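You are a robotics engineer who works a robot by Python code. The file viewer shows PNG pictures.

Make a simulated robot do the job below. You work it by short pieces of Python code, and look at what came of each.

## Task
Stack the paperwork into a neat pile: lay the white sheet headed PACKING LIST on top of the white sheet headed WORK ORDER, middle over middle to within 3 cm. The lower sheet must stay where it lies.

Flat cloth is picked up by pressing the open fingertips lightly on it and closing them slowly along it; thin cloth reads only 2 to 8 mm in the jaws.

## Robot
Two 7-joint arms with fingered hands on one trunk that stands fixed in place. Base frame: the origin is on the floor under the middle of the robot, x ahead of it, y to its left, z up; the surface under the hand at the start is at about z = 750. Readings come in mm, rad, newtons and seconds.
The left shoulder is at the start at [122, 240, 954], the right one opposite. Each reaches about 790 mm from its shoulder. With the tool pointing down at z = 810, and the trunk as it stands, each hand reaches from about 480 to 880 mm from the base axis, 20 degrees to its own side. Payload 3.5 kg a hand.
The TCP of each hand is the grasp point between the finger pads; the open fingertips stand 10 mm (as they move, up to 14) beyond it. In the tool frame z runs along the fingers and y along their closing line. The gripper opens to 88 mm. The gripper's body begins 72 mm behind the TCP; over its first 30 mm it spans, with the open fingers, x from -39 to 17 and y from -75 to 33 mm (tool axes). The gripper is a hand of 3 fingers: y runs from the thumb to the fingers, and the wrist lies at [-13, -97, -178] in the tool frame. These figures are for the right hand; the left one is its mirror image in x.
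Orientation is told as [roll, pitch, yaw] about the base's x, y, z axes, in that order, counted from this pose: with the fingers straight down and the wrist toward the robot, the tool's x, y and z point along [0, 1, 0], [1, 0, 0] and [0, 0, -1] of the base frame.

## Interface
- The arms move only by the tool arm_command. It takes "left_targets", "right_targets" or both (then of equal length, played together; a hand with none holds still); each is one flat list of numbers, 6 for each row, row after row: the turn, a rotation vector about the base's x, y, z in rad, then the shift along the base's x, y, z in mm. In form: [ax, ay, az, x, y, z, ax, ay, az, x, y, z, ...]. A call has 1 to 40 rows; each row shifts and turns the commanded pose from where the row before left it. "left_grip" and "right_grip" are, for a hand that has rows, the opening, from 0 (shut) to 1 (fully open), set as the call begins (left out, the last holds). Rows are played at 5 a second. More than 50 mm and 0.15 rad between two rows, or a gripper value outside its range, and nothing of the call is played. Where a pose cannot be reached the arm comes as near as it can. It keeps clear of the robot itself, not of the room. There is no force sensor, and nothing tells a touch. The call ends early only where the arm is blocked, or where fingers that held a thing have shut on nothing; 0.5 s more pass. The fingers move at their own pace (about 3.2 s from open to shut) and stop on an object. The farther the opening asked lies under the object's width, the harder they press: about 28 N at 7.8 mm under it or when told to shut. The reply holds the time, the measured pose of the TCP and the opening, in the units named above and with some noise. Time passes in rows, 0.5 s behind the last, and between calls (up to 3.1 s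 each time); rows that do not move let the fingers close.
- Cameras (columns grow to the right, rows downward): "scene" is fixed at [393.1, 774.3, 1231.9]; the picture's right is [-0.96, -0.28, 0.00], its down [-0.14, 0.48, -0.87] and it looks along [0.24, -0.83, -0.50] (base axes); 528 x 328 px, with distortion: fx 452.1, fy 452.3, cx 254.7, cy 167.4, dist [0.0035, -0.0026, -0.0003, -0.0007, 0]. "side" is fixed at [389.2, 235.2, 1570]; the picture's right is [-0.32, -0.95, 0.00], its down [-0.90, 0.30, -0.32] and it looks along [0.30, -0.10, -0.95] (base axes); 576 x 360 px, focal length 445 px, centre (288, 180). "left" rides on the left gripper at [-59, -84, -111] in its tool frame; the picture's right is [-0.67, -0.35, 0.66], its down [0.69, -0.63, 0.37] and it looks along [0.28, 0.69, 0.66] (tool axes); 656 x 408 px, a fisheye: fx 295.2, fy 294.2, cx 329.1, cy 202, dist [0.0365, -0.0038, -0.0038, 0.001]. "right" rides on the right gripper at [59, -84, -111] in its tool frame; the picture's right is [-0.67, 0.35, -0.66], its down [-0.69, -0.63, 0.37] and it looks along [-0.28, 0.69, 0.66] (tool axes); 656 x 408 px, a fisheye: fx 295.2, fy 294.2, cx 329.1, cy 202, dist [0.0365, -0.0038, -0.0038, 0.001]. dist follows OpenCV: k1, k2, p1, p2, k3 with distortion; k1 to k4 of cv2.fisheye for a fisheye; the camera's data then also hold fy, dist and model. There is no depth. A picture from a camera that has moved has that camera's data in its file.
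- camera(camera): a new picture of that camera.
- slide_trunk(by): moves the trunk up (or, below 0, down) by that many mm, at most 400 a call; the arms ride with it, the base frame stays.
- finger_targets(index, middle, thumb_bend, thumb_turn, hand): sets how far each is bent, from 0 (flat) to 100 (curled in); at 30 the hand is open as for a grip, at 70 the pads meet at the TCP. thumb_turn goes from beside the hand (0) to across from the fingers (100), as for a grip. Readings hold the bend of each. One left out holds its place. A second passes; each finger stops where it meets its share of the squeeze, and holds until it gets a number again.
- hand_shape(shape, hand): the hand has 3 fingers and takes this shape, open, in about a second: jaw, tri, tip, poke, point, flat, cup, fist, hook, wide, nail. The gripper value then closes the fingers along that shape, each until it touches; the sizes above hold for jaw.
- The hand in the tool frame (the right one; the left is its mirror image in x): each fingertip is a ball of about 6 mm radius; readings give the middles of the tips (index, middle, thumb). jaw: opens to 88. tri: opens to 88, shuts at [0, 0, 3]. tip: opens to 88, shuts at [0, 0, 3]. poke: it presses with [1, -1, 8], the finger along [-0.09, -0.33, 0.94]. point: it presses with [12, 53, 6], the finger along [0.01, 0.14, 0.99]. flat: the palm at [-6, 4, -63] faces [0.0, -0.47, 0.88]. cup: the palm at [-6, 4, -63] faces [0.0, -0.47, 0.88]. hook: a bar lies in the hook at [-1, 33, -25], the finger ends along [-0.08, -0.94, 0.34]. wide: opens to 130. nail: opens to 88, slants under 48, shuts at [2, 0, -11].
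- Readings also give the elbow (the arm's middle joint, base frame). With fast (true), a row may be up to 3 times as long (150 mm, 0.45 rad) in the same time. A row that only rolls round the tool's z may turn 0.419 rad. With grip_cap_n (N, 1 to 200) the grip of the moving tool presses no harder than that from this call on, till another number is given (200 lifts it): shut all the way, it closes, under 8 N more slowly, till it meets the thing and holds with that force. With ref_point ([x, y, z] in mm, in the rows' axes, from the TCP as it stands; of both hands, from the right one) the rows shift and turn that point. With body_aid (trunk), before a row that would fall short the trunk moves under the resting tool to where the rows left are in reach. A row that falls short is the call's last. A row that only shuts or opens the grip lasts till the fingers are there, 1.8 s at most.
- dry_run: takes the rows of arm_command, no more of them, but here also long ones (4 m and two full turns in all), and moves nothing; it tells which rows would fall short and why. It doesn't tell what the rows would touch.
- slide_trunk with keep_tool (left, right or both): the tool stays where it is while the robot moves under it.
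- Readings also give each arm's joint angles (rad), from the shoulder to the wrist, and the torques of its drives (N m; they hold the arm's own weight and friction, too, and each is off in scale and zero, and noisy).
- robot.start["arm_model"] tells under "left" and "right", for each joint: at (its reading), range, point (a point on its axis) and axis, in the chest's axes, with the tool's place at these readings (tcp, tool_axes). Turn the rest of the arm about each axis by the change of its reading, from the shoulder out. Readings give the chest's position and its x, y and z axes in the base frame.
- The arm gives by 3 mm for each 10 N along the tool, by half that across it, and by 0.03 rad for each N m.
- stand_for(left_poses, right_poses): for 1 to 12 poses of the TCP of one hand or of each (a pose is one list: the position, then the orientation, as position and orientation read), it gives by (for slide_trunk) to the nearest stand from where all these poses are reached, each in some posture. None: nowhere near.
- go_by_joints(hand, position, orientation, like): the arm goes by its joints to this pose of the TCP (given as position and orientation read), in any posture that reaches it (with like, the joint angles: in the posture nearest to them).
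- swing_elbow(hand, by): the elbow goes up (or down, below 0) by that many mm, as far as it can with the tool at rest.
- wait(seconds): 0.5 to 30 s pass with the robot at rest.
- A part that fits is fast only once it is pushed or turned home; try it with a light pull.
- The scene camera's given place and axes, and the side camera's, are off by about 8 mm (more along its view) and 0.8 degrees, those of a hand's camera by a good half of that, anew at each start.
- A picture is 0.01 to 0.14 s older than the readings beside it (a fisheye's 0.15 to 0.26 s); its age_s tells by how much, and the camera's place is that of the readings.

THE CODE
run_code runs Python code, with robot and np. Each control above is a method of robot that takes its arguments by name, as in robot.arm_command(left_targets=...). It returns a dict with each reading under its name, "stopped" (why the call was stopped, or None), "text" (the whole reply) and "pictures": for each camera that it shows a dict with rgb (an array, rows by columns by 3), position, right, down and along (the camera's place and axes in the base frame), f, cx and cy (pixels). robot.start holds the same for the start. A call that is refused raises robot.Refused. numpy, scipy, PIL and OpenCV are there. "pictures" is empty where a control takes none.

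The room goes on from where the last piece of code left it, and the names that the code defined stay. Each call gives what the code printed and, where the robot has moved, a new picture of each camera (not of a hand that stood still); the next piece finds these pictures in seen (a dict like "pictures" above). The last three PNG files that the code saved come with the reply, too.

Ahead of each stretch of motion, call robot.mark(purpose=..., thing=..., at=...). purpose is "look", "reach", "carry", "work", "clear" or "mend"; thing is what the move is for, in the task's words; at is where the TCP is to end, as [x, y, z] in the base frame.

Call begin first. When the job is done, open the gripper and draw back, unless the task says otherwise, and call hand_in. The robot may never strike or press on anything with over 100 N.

Request:
begin()

```text
The code runs in /workdir/runs/start0.
time: 0.0
left_position: [424.5, 365.9, 991.4]
left_orientation: [0.001, 0.002, 0.001]
left_finger_gap: 87.8
left_shape: jaw
left_bend: [30.0, 30.0, 30.0, 97.0]
left_fingertips: [[-5.3, 49.1, 1.4], [9.1, 50.4, 3.1], [0.9, -50.0, 0.6]]
left_joint angles: [-0.017, 1.674, 1.213, 2.168, 2.389, -2.049, 1.382]
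left_joint torques: [2.59, 7.52, 4.33, -2.2, -0.19, 0.17, 0.08]
left_elbow: [151.4, 536.8, 1005.4]
right_position: [564.6, -7.0, 990.1]
right_orientation: [-0.002, 0.0, 0.001]
right_finger_gap: 87.5
right_shape: jaw
right_bend: [30.0, 30.0, 30.0, 97.0]
right_fingertips: [[5.2, 48.6, 1.8], [-8.7, 50.2, 2.9], [0.2, -50.1, 1.0]]
right_joint angles: [2.368, 0.845, -1.29, 1.726, 2.07, -1.96, 2.039]
right_joint torques: [11.93, 3.15, 4.71, -2.31, -0.35, -0.25, -0.01]
right_elbow: [404.8, -297.6, 1120.2]
trunk travel left (down, up): [-67.0, 388.0]
chest position: [91.5, 1.4, 968.4]
chest axes: [[0.9218, -0.0005, -0.3877], [0.0, 1.0, -0.0014], [0.3877, 0.0012, 0.9218]]
at 0 s; pictures: scene, right, left, side
```

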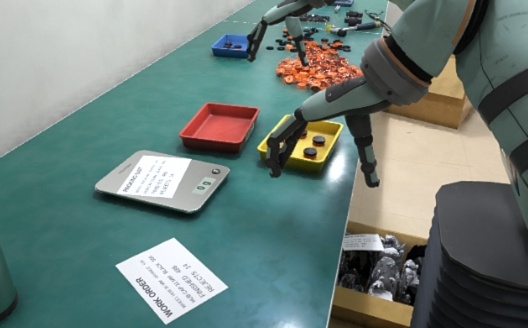

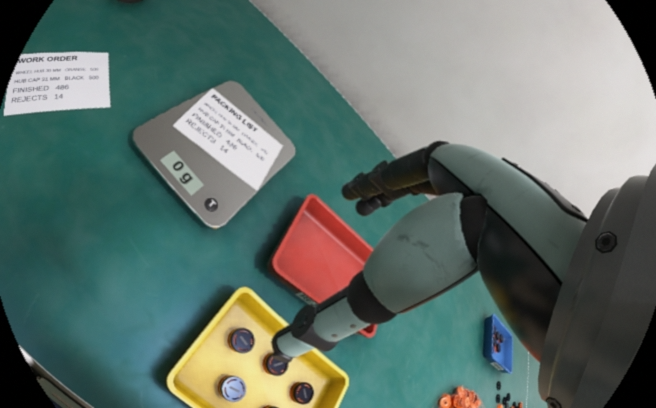

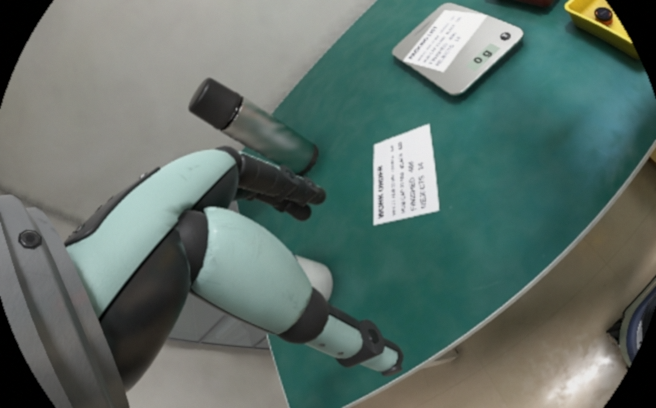

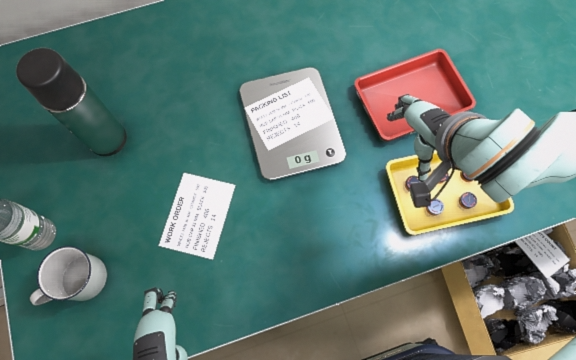

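```python
from PIL import Image
import cv2, pprint
P=robot.start['pictures']
for k,v in P.items():
    print(k,{a:b for a,b in v.items() if a!='rgb'})
print({k:v for k,v in robot.start.items() if k not in('pictures','text')})
def crop(p,box,s,name):
    im=Image.fromarray(p['rgb']).crop(box); im=im.resize((im.width*s,im.height*s),Image.BICUBIC); im.save(name)
crop(P['side'],(140,50,360,270),5,'a.png')
crop(P['scene'],(80,130,260,328),5,'b.png')
crop(P['right'],(110,60,320,240),5,'c.png')
```

```text
scene {'position': array([ 393.1,  774.3, 1231.9]), 'right': array([-0.9604, -0.2787,  0.    ]), 'down': array([-0.1391,  0.4793, -0.8666]), 'along': array([ 0.2415, -0.8322, -0.499 ]), 'f': 452.1, 'cx': 254.7, 'cy': 167.4, 'fy': 452.3, 'dist': array([ 0.0035, -0.0026, -0.0003, -0.0007,  0.    ]), 'model': 'radial', 'age_s': 0.059}
right {'position': array([ 480.9,   51.4, 1101.6]), 'right': array([ 0.3505, -0.6688,  0.6557]), 'down': array([-0.6288, -0.6869, -0.3644]), 'along': array([ 0.694 , -0.2845, -0.6613]), 'f': 295.2, 'cx': 329.1, 'cy': 202.0, 'fy': 294.2, 'dist': array([ 0.0365, -0.0038, -0.0038,  0.001 ]), 'model': 'fisheye', 'age_s': 0.216}
left {'position': array([ 342.2,  306.5, 1099.6]), 'right': array([-0.3497, -0.671 , -0.6538]), 'down': array([-0.6301,  0.6849, -0.3658]), 'along': array([ 0.6933,  0.284 , -0.6623]), 'f': 295.2, 'cx': 329.1, 'cy': 202.0, 'fy': 294.2, 'dist': array([ 0.0365, -0.0038, -0.0038,  0.001 ]), 'model': 'fisheye', 'age_s': 0.167}
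side {'position': array([ 389.2,  235.2, 1570. ]), 'right': array([-0.3216, -0.9469,  0.    ]), 'down': array([-0.8975,  0.3049, -0.3186]), 'along': array([ 0.3017, -0.1025, -0.9479]), 'f': 444.7, 'cx': 288.0, 'cy': 180.0, 'age_s': 0.053}
{'stopped': None, 'time': 0.0, 'left_position': [424.5, 365.9, 991.4], 'left_orientation': [0.001, 0.002, 0.001], 'left_finger_gap': 87.8, 'left_shape': 'jaw', 'left_bend': [30.0, 30.0, 30.0, 97.0], 'left_fingertips': [[-5.3, 49.1, 1.4], [9.1, 50.4, 3.1], [0.9, -50.0, 0.6]], 'left_joint angles': [-0.017, 1.674, 1.213, 2.168, 2.389, -2.049, 1.382], 'left_joint torques': [2.59, 7.52, 4.33, -2.2, -0.19, 0.17, 0.08], 'left_elbow': [151.4, 536.8, 1005.4], 'right_position': [564.6, -7.0, 990.1], 'right_orientation': [-0.002, 0.0, 0.001], 'right_finger_gap': 87.5, 'right_shape': 'jaw', 'right_bend': [30.0, 30.0, 30.0, 97.0], 'right_fingertips': [[5.2, 48.6, 1.8], [-8.7, 50.2, 2.9], [0.2, -50.1, 1.0]], 'right_joint angles': [2.368, 0.845, -1.29, 1.726, 2.07, -1.96, 2.039], 'right_joint torques': [11.93, 3.15, 4.71, -2.31, -0.35, -0.25, -0.01], 'right_elbow': [404.8, -297.6, 1120.2], 'trunk travel left (down, up)': [-67.0, 388.0], 'chest position': [91.5, 1.4, 968.4], 'chest axes': [[0.9218, -0.0005, -0.3877], [0.0, 1.0, -0.0014], [0.3877, 0.0012, 0.9218]], 'arm_model': {'left': {'at': [-0.01728, 1.67447, 1.21388, 2.167, 2.38988, -2.04849, 1.38248], 'range': [[-1.15192, 2.96706], [-0.40143, 2.56563], [-2.56563, 2.56563], [0.03491, 2.51327], [-2.86234, 2.86234], [-2.86234, 2.86234], [-3.00197, 3.00197]], 'point': [[35.3, 171.7, 0.2], [35.0, 239.1, 0.3], [34.6, 328.9, 9.7], [44.1, 535.8, 58.6], [77.4, 499.7, 140.9], [136.0, 375.6, 278.7], [183.6, 375.7, 251.2]], 'axis': [[0.0018, -0.955, -0.2967], [0.9999, 0.0057, -0.0121], [0.0044, -0.9945, -0.1047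], [0.9325, 0.0419, -0.3588], [-0.3013, 0.6379, -0.7087], [-0.8584, -0.1621, -0.4867], [-0.8659, -0.0016, 0.5002]], 'slides': [False, False, False, False, False, False, False], 'tcp': [294.6, 363.3, 152.8], 'tool_axes': [[-0.0009, 1.0, 0.0017], [0.9206, 0.0002, 0.3905], [0.3905, 0.0019, -0.9206]]}, 'right': {'at': [2.36771, 0.84544, -1.2905, 1.72683, 2.06961, -1.95966, 2.03942], 'range': [[-1.15192, 2.96706], [-0.40143, 2.56563], [-2.56563, 2.56563], [0.03491, 2.51327], [-2.86234, 2.86234], [-2.86234, 2.86234], [-3.00197, 3.00197]], 'point': [[35.5, -174.3, -0.3], [49.3, -231.6, 32.4], [103.0, -260.1, 99.2], [232.6, -299.3, 263.3], [255.2, -214.0, 300.9], [265.9, -22.6, 333.2], [313.5, -22.5, 305.7]], 'axis': [[-0.0008, -0.9557, 0.2943], [0.7182, -0.2053, -0.6648], [0.5944, -0.3156, 0.7397], [-0.7903, -0.059, 0.6099], [0.0547, 0.9846, 0.1661], [0.8188, 0.3917, 0.4196], [0.8662, 0.0015, -0.4997]], 'slides': [False, False, False, False, False, False, False], 'tcp': [424.6, -9.6, 207.4], 'tool_axes': [[-0.0013, 1.0, 0.0009], [0.9204, 0.0008, 0.3911], [0.3911, 0.0013, -0.9204]]}}}
at 0 s; pictures: a.png, b.png, c.png
```

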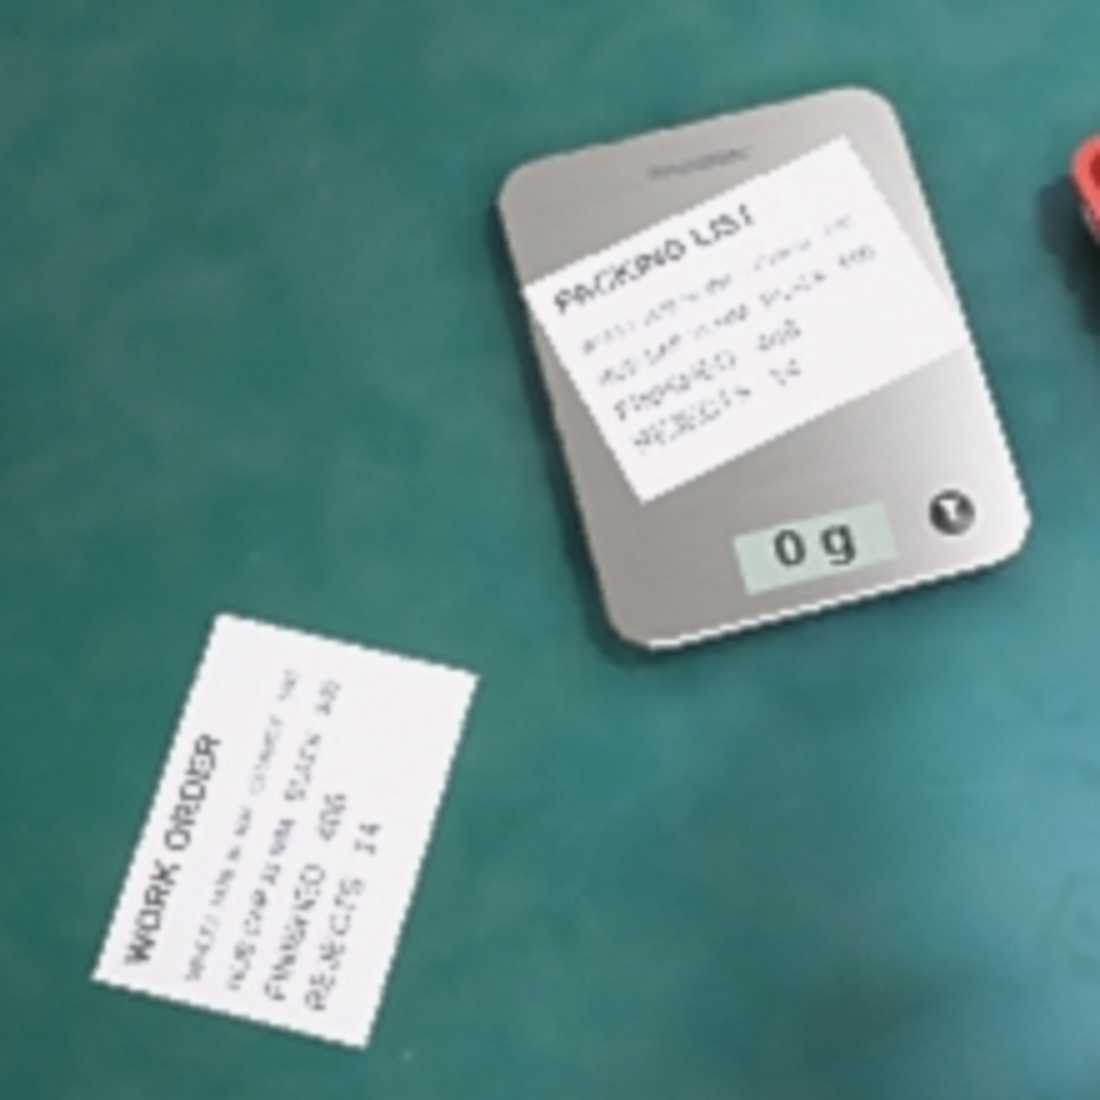

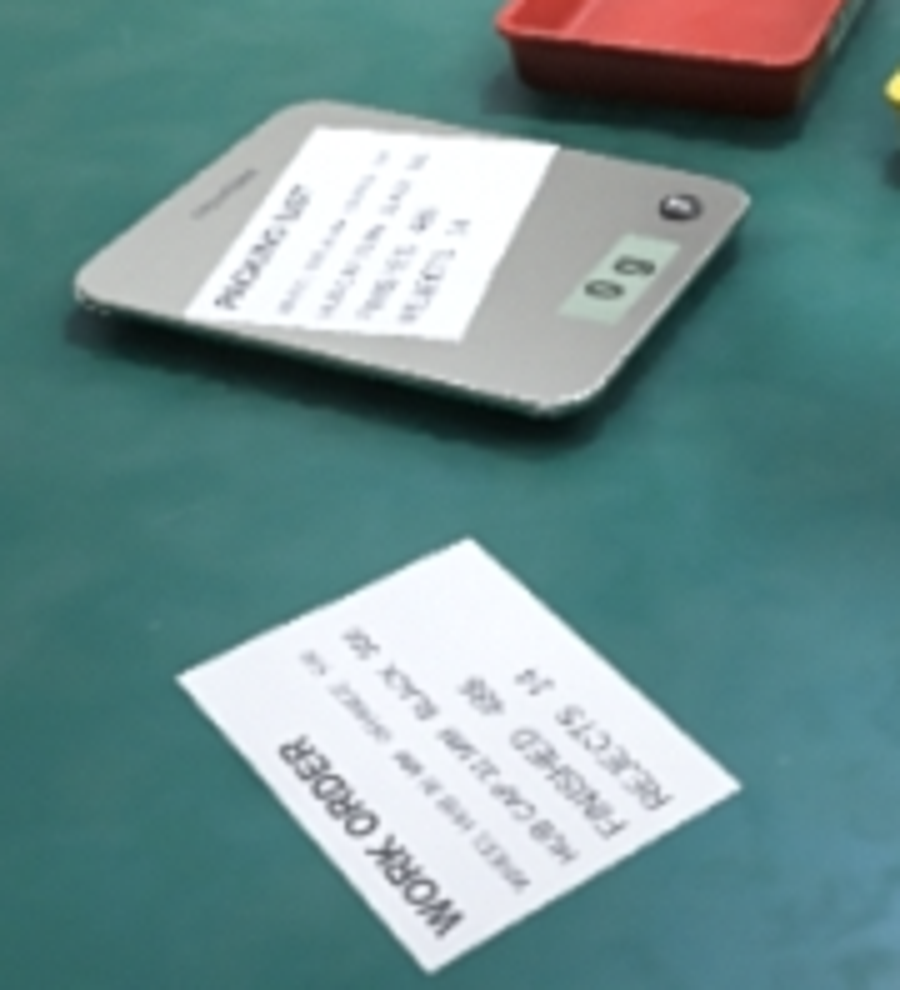

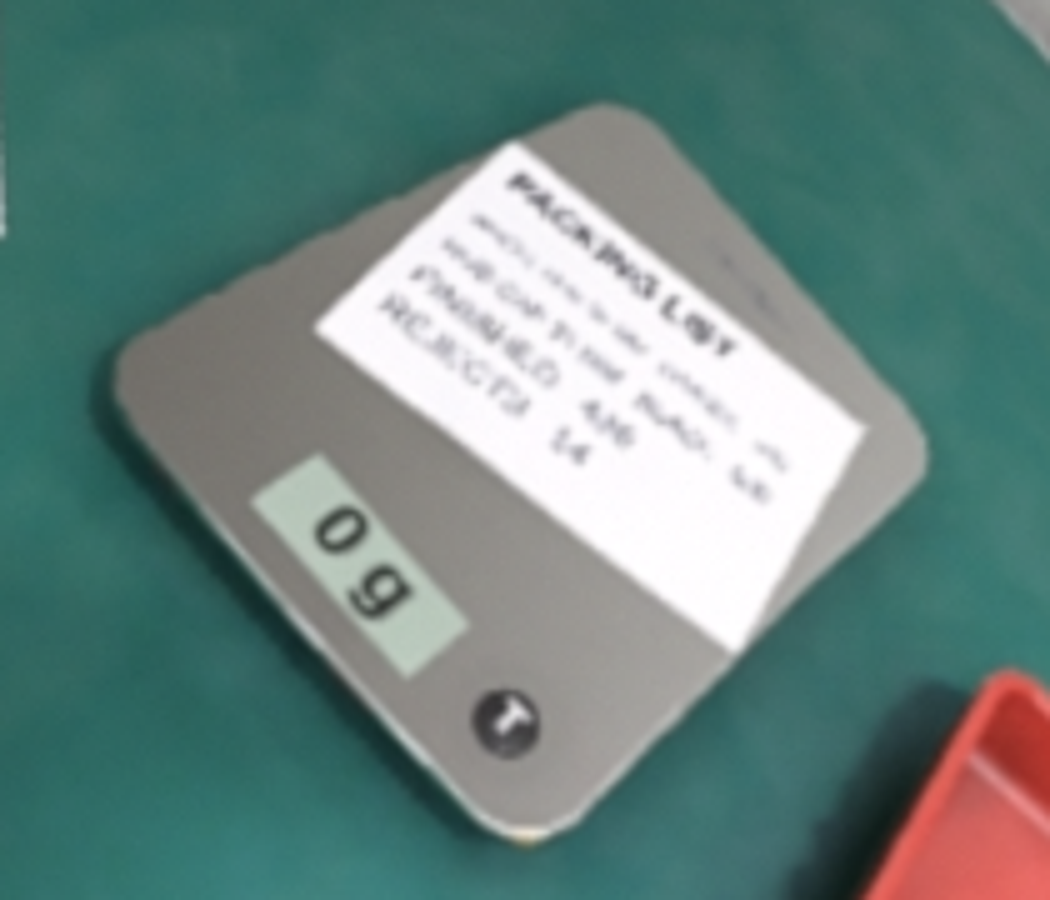

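```python
def ray(p,u,v):
    f=p['f'];fy=p.get('fy',f)
    K=np.array([[f,0,p['cx']],[0,fy,p['cy']],[0,0,1.]])
    pt=np.array([[[u,v]]],float)
    if p.get('model')=='fisheye': n=cv2.fisheye.undistortPoints(pt,K,np.array(p['dist']))[0,0]
    elif 'dist' in p: n=cv2.undistortPoints(pt,K,np.array(p['dist']))[0,0]
    else: n=[(u-p['cx'])/f,(v-p['cy'])/fy]
    d=p['right']*n[0]+p['down']*n[1]+p['along']
    return np.array(p['position'],float),d/np.linalg.norm(d)
def proj(p,X):
    X=np.atleast_2d(np.array(X,float))-p['position']
    c=np.stack([X@p['right'],X@p['down'],X@p['along']],1)
    f=p['f'];fy=p.get('fy',f)
    K=np.array([[f,0,p['cx']],[0,fy,p['cy']],[0,0,1.]])
    if p.get('model')=='fisheye': return cv2.fisheye.projectPoints(c[None],np.zeros(3),np.zeros(3),K,np.array(p['dist']))[0][0]
    return cv2.projectPoints(c,np.zeros(3),np.zeros(3),K,np.array(p.get('dist',np.zeros(5))))[0][:,0]
def onz(p,u,v,z):
    o,d=ray(p,u,v); return o+d*(z-o[2])/d[2]
def tri(obs):
    A=np.zeros((3,3));b=np.zeros(3);R=[]
    for p,u,v in obs:
        o,d=ray(p,u,v);M=np.eye(3)-np.outer(d,d);A+=M;b+=M@o;R.append((M,o))
    X=np.linalg.solve(A,b)
    return X,[round(float(np.linalg.norm(M@(X-o))),1) for M,o in R]
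np.set_printoptions(precision=1,suppress=True)
crop(P['left'],(350,0,550,240),5,'a.png')
crop(P['right'],(0,30,130,130),6,'b.png')
def cc(x,y,box,s): return (box[0]+x/s-0.5, box[1]+y/s-0.5)
sideP=[cc(*q,(140,50),5) for q in [(522,287),(843,134),(970,343),(643,503)]]
sceneP=[cc(*q,(80,130),5) for q in [(181,317),(315,128),(560,146),(462,341)]]
rightP=[cc(*q,(110,60),5) for q in [(513,139),(867,428),(735,655),(313,328)]]
sideW=[cc(*q,(140,50),5) for q in [(91,978),(221,612),(480,677),(365,1049)]]
sceneW=[cc(*q,(80,130),5) for q in [(430,974),(176,679),(469,537),(743,787)]]
for i in range(4):
    print('P',tri([(P['side'],*sideP[i]),(P['scene'],*sceneP[i]),(P['right'],*rightP[i])]))
for i in range(4):
    print('W',tri([(P['side'],*sideW[i]),(P['scene'],*sceneW[i])]),onz(P['side'],*sideW[i],750),onz(P['scene'],*sceneW[i],750))
```

```text
P (array([822.2, 180.7, 774.4]), [5.4, 8.9, 4.9])
P (array([847.2,  34.4, 773.4]), [5.4, 8.6, 5.2])
P (array([741.7,  18.4, 773.1]), [5.6, 9.0, 5.4])
P (array([718.1, 163.8, 773.5]), [5.2, 8.7, 4.6])
W (array([610.8, 415.3, 762.1]), [6.6, 6.6]) [607.3 416.2 750. ] [623.7 406.  750. ]
W (array([733.6, 335.1, 761.8]), [6.6, 6.6]) [731.7 334.5 750. ] [750.1 323.4 750. ]
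W (array([677.4, 247.7, 761.1]), [7.5, 7.5]) [673.4 246.1 750. ] [692.7 234.2 750. ]
W (array([555. , 327.3, 759.5]), [7.4, 7.4]) [549.4 327.1 750. ] [566. 318. 750.]
at 0 s; pictures: a.png, b.png
```

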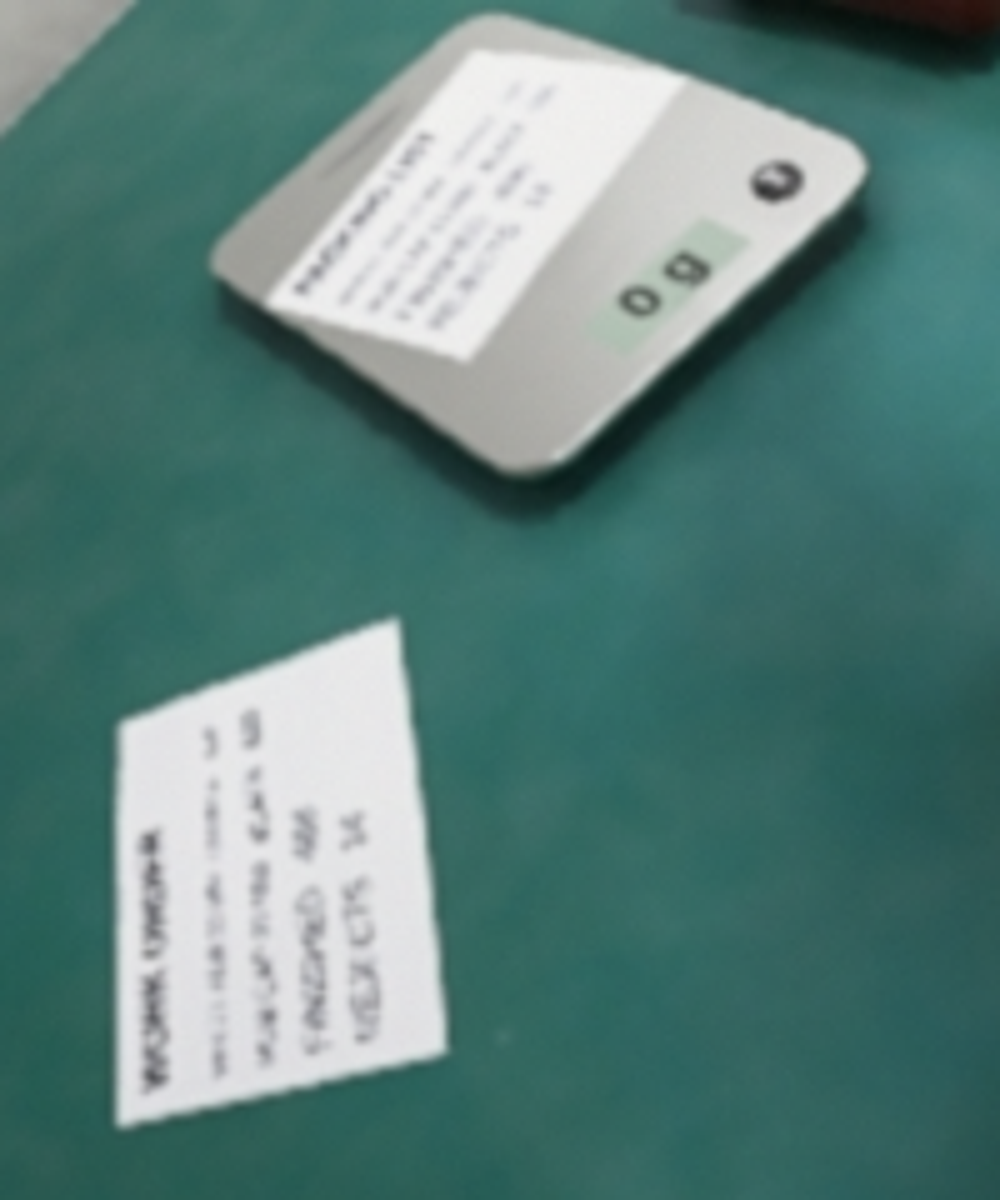

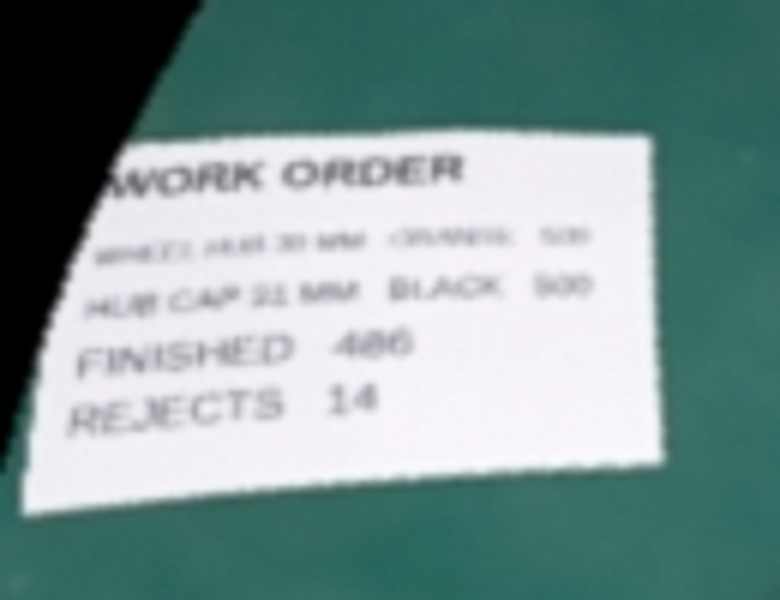

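```python
from scipy.spatial.transform import Rotation as Rot
R0=np.array([[0,1,0],[1,0,0],[0,0,-1.]]).T
def Rtool(o): return Rot.from_euler('xyz',o).as_matrix()@R0
def tips(r,h): return np.array(r[h+'_position'])+np.array(r[h+'_fingertips'])@Rtool(r[h+'_orientation']).T
from PIL import ImageDraw
def cropm(p,box,s,name,pts=None,polys=None):
    im=Image.fromarray(p['rgb']).crop(box); im=im.resize((im.width*s,im.height*s),Image.BICUBIC)
    d=ImageDraw.Draw(im)
    if pts is not None:
        for u,v in proj(p,pts):
            x=(u+.5-box[0])*s;y=(v+.5-box[1])*s; d.ellipse([x-3,y-3,x+3,y+3],outline=(255,0,0),width=2)
    for pl in polys or []:
        pl=np.array(pl); Q=np.concatenate([np.linspace(pl[i],pl[(i+1)%len(pl)],10) for i in range(len(pl))])
        d.line([((u+.5-box[0])*s,(v+.5-box[1])*s) for u,v in proj(p,Q)],fill=(255,0,255),width=1)
    if name: im.save(name)
    return im
S=robot.start
T=np.vstack([tips(S,'left'),tips(S,'right')]);print(T)
cropm(P['scene'],(230,20,400,200),6,'a.png',T)
a=cropm(P['side'],(120,270,200,360),7,None,T);b=cropm(P['side'],(370,80,460,200),7,None,T)
im=Image.new('RGB',(a.width+b.width,b.height));im.paste(a,(0,0));im.paste(b,(a.width,0));im.save('b.png')
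cropm(P['left'],(230,150,430,400),4,'c.png',T[:3])
```

```text
[[473.6 360.7 989.9]
 [474.9 375.1 988.2]
 [374.5 366.8 990.9]
 [613.2  -1.8 988.3]
 [614.8 -15.7 987.2]
 [514.5  -6.9 989.1]]
at 0 s; pictures: a.png, b.png, c.png
```

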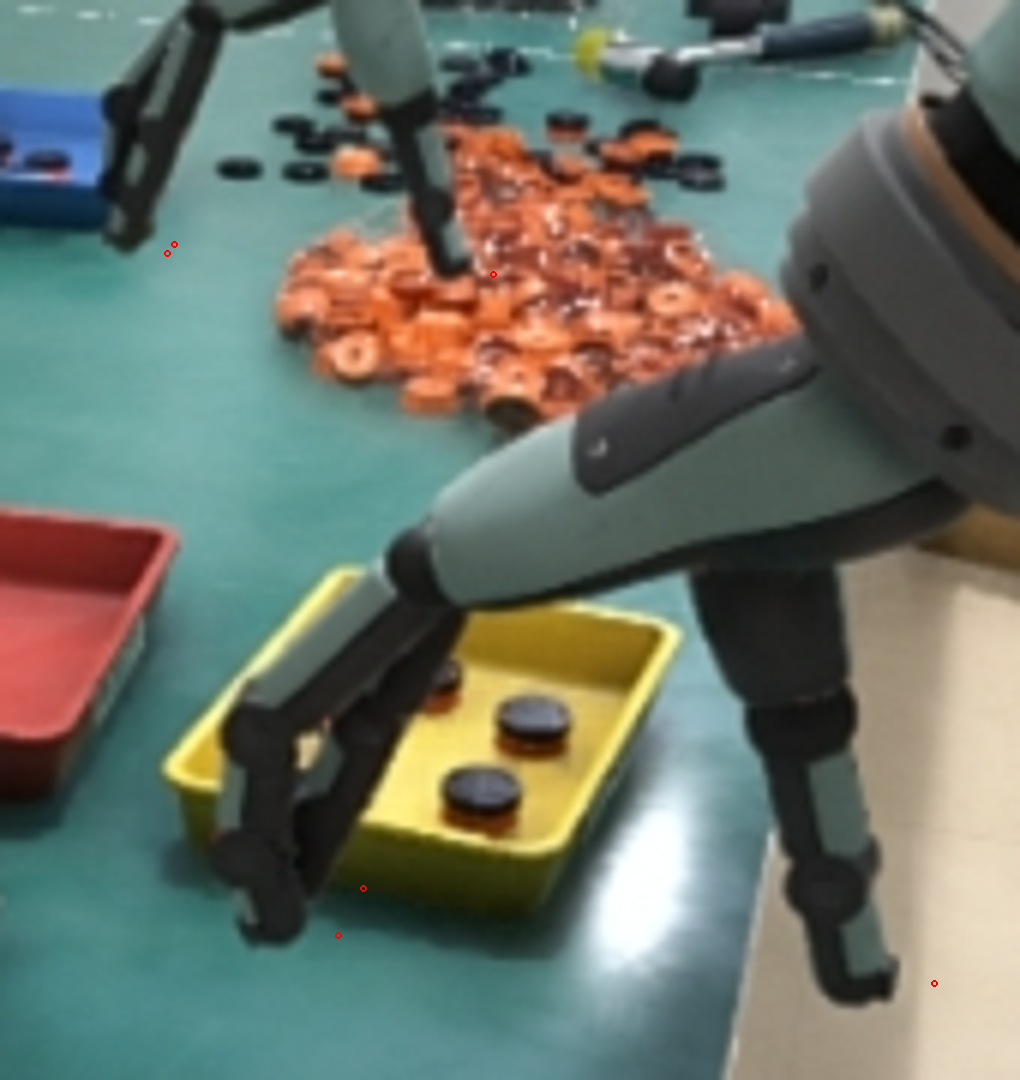

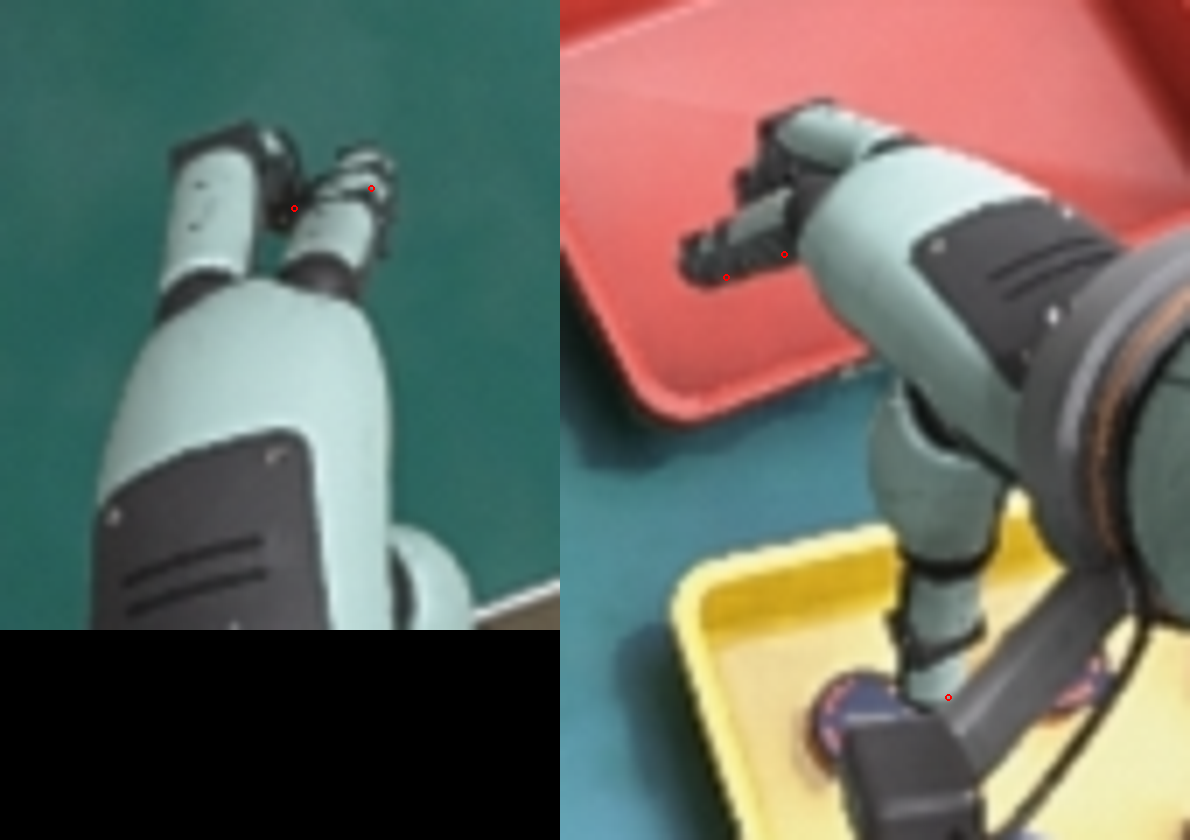

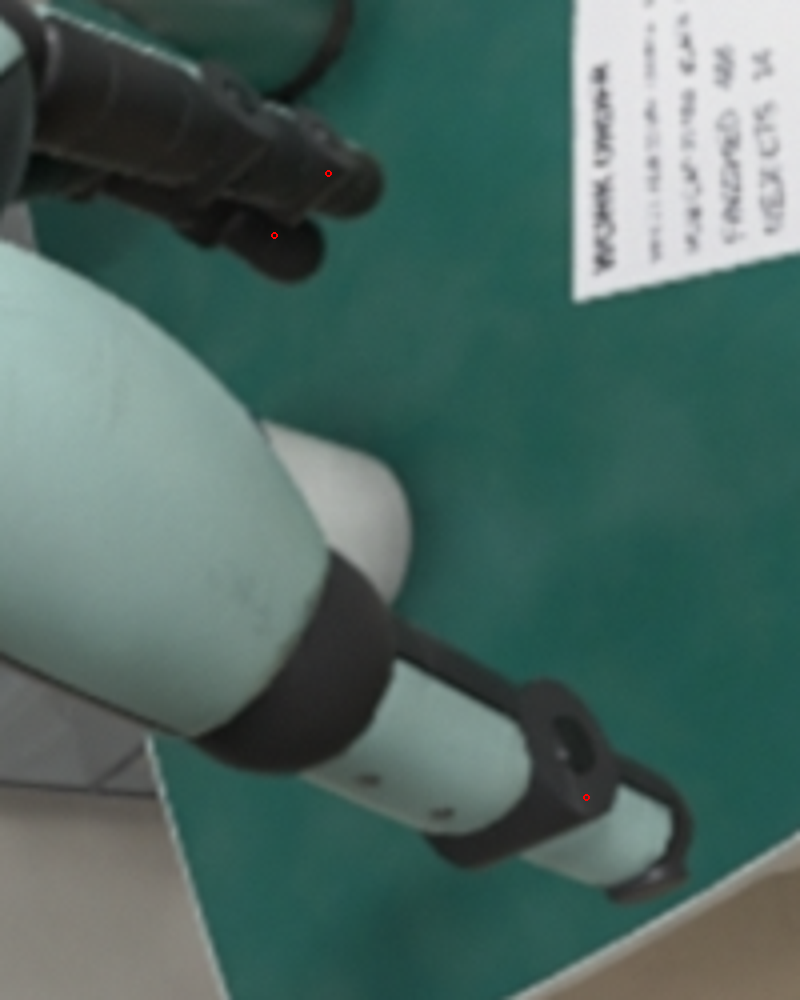

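```python
from scipy.optimize import least_squares
leftP=[cc(*q,(350,0),5) for q in [(262,303),(470,48),(688,75),(469,362)]]
leftW=[cc(*q,(350,0),5) for q in [(116,1129),(119,722),(399,616),(449,1052)]]
rightW=[None]+[cc(*q,(0,30),6) for q in [(652,136),(665,464),(20,517)]]
obsP={'side':sideP,'scene':sceneP,'right':rightP,'left':leftP}
obsW={'side':sideW,'scene':sceneW,'right':rightW,'left':leftW}
btn={'side':cc(952,512,(140,50),5),'scene':cc(680,208,(80,130),5),'right':cc(506,723,(110,60),5),'left':cc(777,181,(350,0),5)}
tipobs=[('scene',1,cc(272,912,(230,20),6),2),('scene',2,cc(856,972,(230,20),6),2),('scene',3,cc(126,232,(230,20),6),1.5),('scene',5,cc(452,260,(230,20),6),1.5),
 ('side',3,cc(703-560,265,(370,80),7),1.5),('side',1,cc(275,200,(120,270),7),2.5),('side',5,cc(930-560,690,(370,80),7),2.5),
 ('left',0,cc(348,182,(230,150),4),3),('left',1,cc(290,247,(230,150),4),3),('left',2,cc(635,840,(230,150),4),6)]
cams=['side','scene','right','left']
def adj(p,e):
    q=dict(p);B=np.array([p['right'],p['down'],p['along']]).T
    q['position']=p['position']+B@e[:3]
    B2=B@Rot.from_rotvec(e[3:]).as_matrix()
    q['right'],q['down'],q['along']=B2.T
    return q
def sheet(x,y,z,a,L=148,Wd=105):
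    u=np.array([np.cos(a),np.sin(a),0]);v=np.array([-np.sin(a),np.cos(a),0]);c=np.array([x,y,z])
    return np.array([c-u*L/2+v*Wd/2,c+u*L/2+v*Wd/2,c+u*L/2-v*Wd/2,c-u*L/2-v*Wd/2])
def res(x,zs=3):
    C={k:adj(P[k],x[6*i:6*i+6]) for i,k in enumerate(cams)}
    r=[]
    for i,k in enumerate(cams):
        s=1 if i<2 else .55
        r+=list(x[6*i:6*i+6]/(s*np.array([5,5,9,.009,.009,.009])))
    SP=sheet(*x[24:28]);SW=sheet(*x[28:32])
    for k in cams:
        for X,ob in ((SP,obsP[k]),(SW,obsW[k])):
            pr=proj(C[k],X)
            for j in range(4):
                if ob[j] is not None: r+=list((pr[j]-ob[j])/.4)
        r+=list((proj(C[k],[x[32],x[33],x[26]])[0]-btn[k])/.6)
    for k,j,uv,s in tipobs: r+=list((proj(C[k],T[j])[0]-uv)/s)
    r.append((x[30]-750.5)/zs)
    return np.array(r)
x0=np.r_[np.zeros(24),782,99,770,-1.4,640,330,750,-.58,660,40]
for zs in (100,2):
    f=least_squares(res,x0,x_scale='jac',args=(zs,))
    sd=np.sqrt(np.diag(np.linalg.inv(f.jac.T@f.jac)))
    with np.printoptions(precision=3): print(f.cost,f.x[:24].reshape(4,6),f.x[24:],sd[24:],sep='\n')
E={k:f.x[6*i:6*i+6] for i,k in enumerate(cams)}
C={k:adj(P[k],E[k]) for k in cams}
SP=sheet(*f.x[24:28]);SW=sheet(*f.x[28:32]);print(SP,SW)
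xP=f.x[24:28];xW=f.x[28:32]
for q in [(497,205),(598,610),(655,648),(1005,565),(1031,520),(895,112),(850,86),(520,163)]:
    print(onz(C['side'],*cc(*q,(140,50),5),xP[2]))
print('flask',onz(C['side'],108,138,750),'mug',onz(C['side'],85,277,750),'red',onz(C['side'],355,80,785),onz(C['side'],383,140,785))
```

```text
19.469859869679837
[[ 1.18   0.188 -1.154 -0.001  0.003  0.005]
 [ 7.629  1.826 -3.992 -0.004  0.009 -0.01 ]
 [-1.873 -0.541 -0.504 -0.003 -0.003 -0.   ]
 [-2.987 -1.758  7.213 -0.002  0.003  0.001]]
[774.915  97.783 771.55   -1.413 638.14  327.796 753.215  -0.581 668.206
  50.425]
[1.194 1.266 1.428 0.003 1.121 1.101 1.343 0.003 1.256 1.301]
20.105059266217207
[[ 1.171  0.093 -0.566 -0.002  0.003  0.005]
 [ 7.316  1.889 -4.237 -0.004  0.009 -0.01 ]
 [-2.163 -0.368  0.114 -0.003 -0.003 -0.   ]
 [-2.873 -1.768  7.683 -0.003  0.004  0.001]]
[775.086  97.654 770.786  -1.413 638.321 327.729 752.372  -0.581 668.369
  50.264]
[1.185 1.261 1.256 0.003 1.11  1.1   1.115 0.003 1.248 1.294]
[[815.3 179.  770.8]
 [838.6  32.8 770.8]
 [734.9  16.3 770.8]
 [711.6 162.5 770.8]] [[605.2 412.2 752.4]
 [729.  331.  752.4]
 [671.4 243.2 752.4]
 [547.6 324.4 752.4]]
[854.8 177.1 770.8]
[675.1 192.1 770.8]
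[653.5 176.4 770.8]
[641.4  38.6 770.8]
[655.5  22.4 770.8]
[842.6   9.1 770.8]
[860.3  22.4 770.8]
[870.3 162.5 770.8]
flask [849.7 455.7 750. ] mug [592.6 551.6 750. ] red [793.  -49.9 785. ] [653.3 -51.8 785. ]
at 0 s; pictures: none, as the robot has not moved
```

```python
def rows_to(p0,o0,p1,o1,n=None,step=40,astep=.12,ease=False):
    d=np.array(p1,float)-np.array(p0,float)
    rv=(Rot.from_euler('xyz',o1)*Rot.from_euler('xyz',o0).inv()).as_rotvec()
    if n is None: n=max(1,int(np.ceil(max(np.linalg.norm(d)/step,np.linalg.norm(rv)/astep))))
    return [list(np.r_[rv,d]/n) for _ in range(n)]
def flat(r): return [float(v) for q in r for v in q]
for yaw in (-1.413,0.158):
    o=[0,0,yaw];o2=[0,0,yaw+.832]
    r=rows_to(S['left_position'],S['left_orientation'],[775,98,830],o)+rows_to([775,98,830],o,[775,98,780],o)+rows_to([775,98,780],o,[775,98,850],o)+rows_to([775,98,850],o,[638,328,830],o2)+rows_to([638,328,830],o2,[638,328,762],o2)
    print(yaw,len(r),robot.dry_run(left_targets=flat(r))['text'])
    print(robot.stand_for(left_poses=[[775,98,780]+o,[775,98,850]+o,[638,328,762]+o2])['text'])
print('flask top',tri([(C['side'],41,68),(C['left'],200,95)]))
```

```text
-1.413 25 left hand would fall short: row 12 (row 12: the arm is stretched; short by 34.0 mm and 0.105 rad; another posture of the arm reaches the last pose; with body_aid the robot looks for a place from which the rows are in reach)
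left fingertips at the last pose, as now bent (base frame): [[675.0, 297.0, 761.0], [684.0, 308.0, 760.0], [595.0, 355.0, 762.0]]
by: None
0.158 25 every row is in reach
left fingertips at the last pose, as now bent (base frame): [[668.0, 366.0, 761.0], [657.0, 374.0, 760.0], [610.0, 286.0, 762.0]]
by: None
flask top (array([ 847.5,  456.9, 1006. ]), [0.8, 0.8])
at 0 s; pictures: scene, side
```

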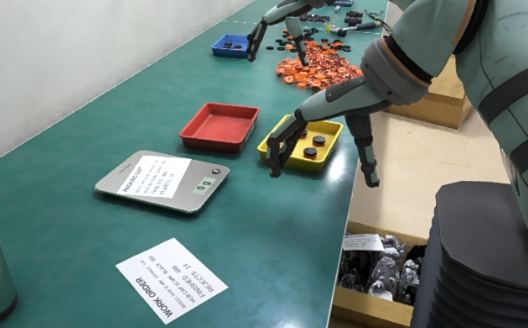

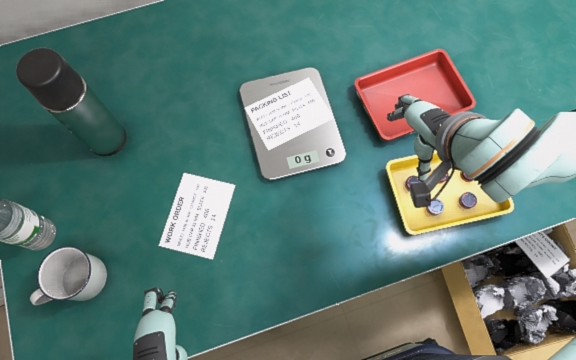

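```python
def ori(yaw,lean,tilt=0):
    R=Rot.from_euler('z',yaw)*Rot.from_euler('y',tilt)*Rot.from_euler('x',lean)
    return list(R.as_euler('xyz'))
print(Rtool(ori(-1.413,.25)).round(2).tolist())
vP=np.array([-np.sin(xP[3]),np.cos(xP[3]),0]);vW=np.array([-np.sin(xW[3]),np.cos(xW[3]),0])
for off in (0,15,25):
  for lean in (0,.12,.2,.3,.4):
    o=ori(-1.413,lean);o2=ori(-.581,lean)
    g=np.r_[xP[:2],778]-off*vP;w=np.r_[xW[:2],760]-off*vW;up=np.array([0,0,45])
    r=rows_to(S['left_position'],S['left_orientation'],g+up,o)+rows_to(g+up,o,g,o)+rows_to(g,o,g+up,o)+rows_to(g+up,o,w+up,o2)+rows_to(w+up,o2,w,o2)
    print(off,lean,len(r),robot.dry_run(left_targets=flat(r))['text'].split('\n')[0][:160], robot.stand_for(left_poses=[[float(v) for v in list(g)+o]])['text'])
```

```text
[[0.96, 0.16, 0.24], [0.15, -0.99, 0.04], [0.25, 0.0, -0.97]]
0 0 25 left hand would fall short: row 12 (row 12: the arm is stretched; short by 33.0 mm and 0.105 rad; another posture of the arm reaches the last pose; with body_ai by: None
0 0.12 25 left hand would fall short: row 12 (row 12: the arm is stretched; short by 13.0 mm and 0.035 rad; another posture of the arm reaches the last pose; with body_ai by: None
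0 0.2 25 every row is in reach by: None
0 0.3 26 every row is in reach by: None
0 0.4 26 every row is in reach by: None
15 0 25 left hand would fall short: row 12 (row 12: the arm is stretched; short by 19.0 mm and 0.052 rad; another posture of the arm reaches the last pose; with body_ai by: None
15 0.12 25 every row is in reach by: None
15 0.2 25 every row is in reach by: None
15 0.3 26 every row is in reach by: None
15 0.4 26 every row is in reach by: None
25 0 25 left hand would fall short: row 12 (row 12: the arm is stretched; short by 9.0 mm and 0.035 rad; another posture of the arm reaches the last pose; with body_aid by: None
25 0.12 25 every row is in reach by: None
25 0.2 25 every row is in reach by: None
25 0.3 26 every row is in reach by: None
25 0.4 26 every row is in reach by: 0.0
at 0 s; pictures: scene, side
```

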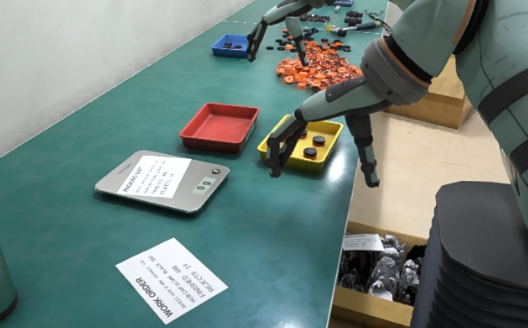

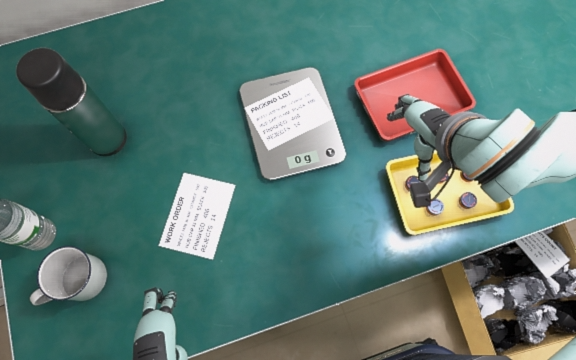

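```python
LEAN=.2
oP=ori(xP[3],LEAN);oW=ori(xW[3],LEAN)
g=np.r_[xP[:2],781]-15*vP
def show(r):
    for k in ('stopped','time','left_position','left_orientation','left_finger_gap','left_bend','left_fingertips','left_joint angles','left_joint torques','chest position'): print(k,r.get(k))
    print('tips',tips(r,'left').round(1).tolist())
def path_rows(ps,Rs):
    return [list(np.r_[(Rs[i+1]*Rs[i].inv()).as_rotvec(),ps[i+1]-ps[i]]) for i in range(len(ps)-1)]
def bez(ctrl,o0,o1,n,turn=(0,1)):
    t=np.linspace(0,1,n+1);s=.45*t+.55*(3*t**2-2*t**3)
    ctrl=np.array(ctrl,float);ps=[]
    for a in s:
        q=ctrl.copy()
        while len(q)>1:q=q[:-1]*(1-a)+q[1:]*a
        ps.append(q[0])
    Ra=Rot.from_euler('xyz',o0);rv=(Rot.from_euler('xyz',o1)*Ra.inv()).as_rotvec()
    Rs=[Rot.from_rotvec(rv*np.clip((a-turn[0])/(turn[1]-turn[0]),0,1))*Ra for a in s]
    return path_rows(ps,Rs)
p0=np.array(S['left_position']);p1=g+[0,0,30]
rows=bez([p0,[640,190,930],p1],[0,0,0],oP,15)
print(np.linalg.norm(np.array(rows)[:,3:],axis=1),np.linalg.norm(np.array(rows)[:,:3],axis=1).max())
d=robot.dry_run(left_targets=flat(rows))['text'];print(d)
if 'every row' in d:
    robot.mark(purpose='reach',thing='white sheet headed PACKING LIST',at=[float(v) for v in g])
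    r1=robot.arm_command(left_targets=flat(rows),left_grip=.72);show(r1);print(p1,oP)
    cmd=p1.copy()
```

```text
[20.9 27.7 32.9 36.8 39.2 40.5 40.6 39.7 37.9 35.5 32.3 28.6 24.4 19.7
 14.4] 0.12097908494207164
every row is in reach
left fingertips at the last pose, as now bent (base frame): [[763.0, 45.0, 809.0], [777.0, 47.0, 811.0], [752.0, 144.0, 811.0]]
stopped None
time 4.2
left_position [761.2, 94.6, 810.9]
left_orientation [0.198, -0.004, -1.417]
left_finger_gap 64.0
left_bend [41.0, 41.0, 41.0, 99.0]
left_fingertips [[-4.7, 37.5, 3.7], [8.3, 38.2, 3.6], [-0.6, -38.7, 1.7]]
left_joint angles [1.695, 0.461, -0.323, 0.695, 1.698, -1.724, -0.604]
left_joint torques [16.61, 4.75, 2.45, 3.63, 0.23, 0.36, -0.05]
chest position [91.8, 0.8, 967.8]
tips [[763.1, 56.9, 806.5], [775.8, 58.2, 809.2], [755.0, 132.8, 809.0]]
[760.3  95.3 811. ] [np.float64(0.19999999999999996), np.float64(0.0), np.float64(-1.4129813853546576)]
at 4 s; pictures: scene, left, side
```

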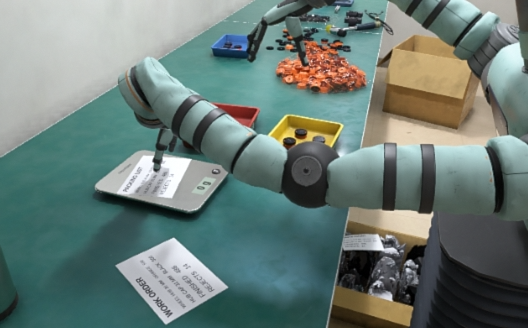

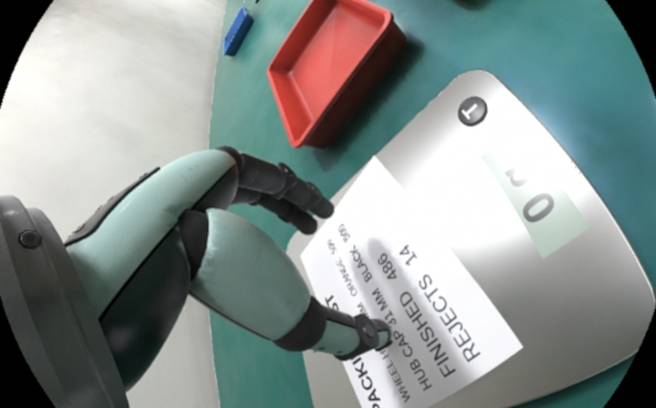

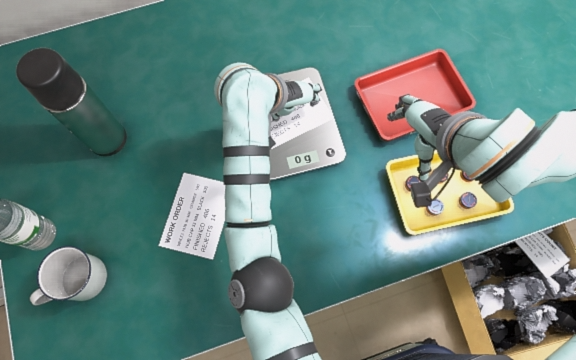

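```python
print(r1['left_elbow'])
L1=seen['left'];seen1=dict(seen)
cropm(adj(L1,E['left']),(280,80,560,400),4,'a.png',np.vstack([SP,tips(r1,'left')]))
cropm(adj(seen['scene'],E['scene']),(90,90,240,220),7,'b.png',np.vstack([SP,tips(r1,'left')]))
cropm(adj(seen['side'],E['side']),(240,50,360,190),7,'c.png',np.vstack([SP,tips(r1,'left')]))
```

```text
[447.5, 254.1, 922.1]
at 4 s; pictures: a.png, b.png, c.png
```

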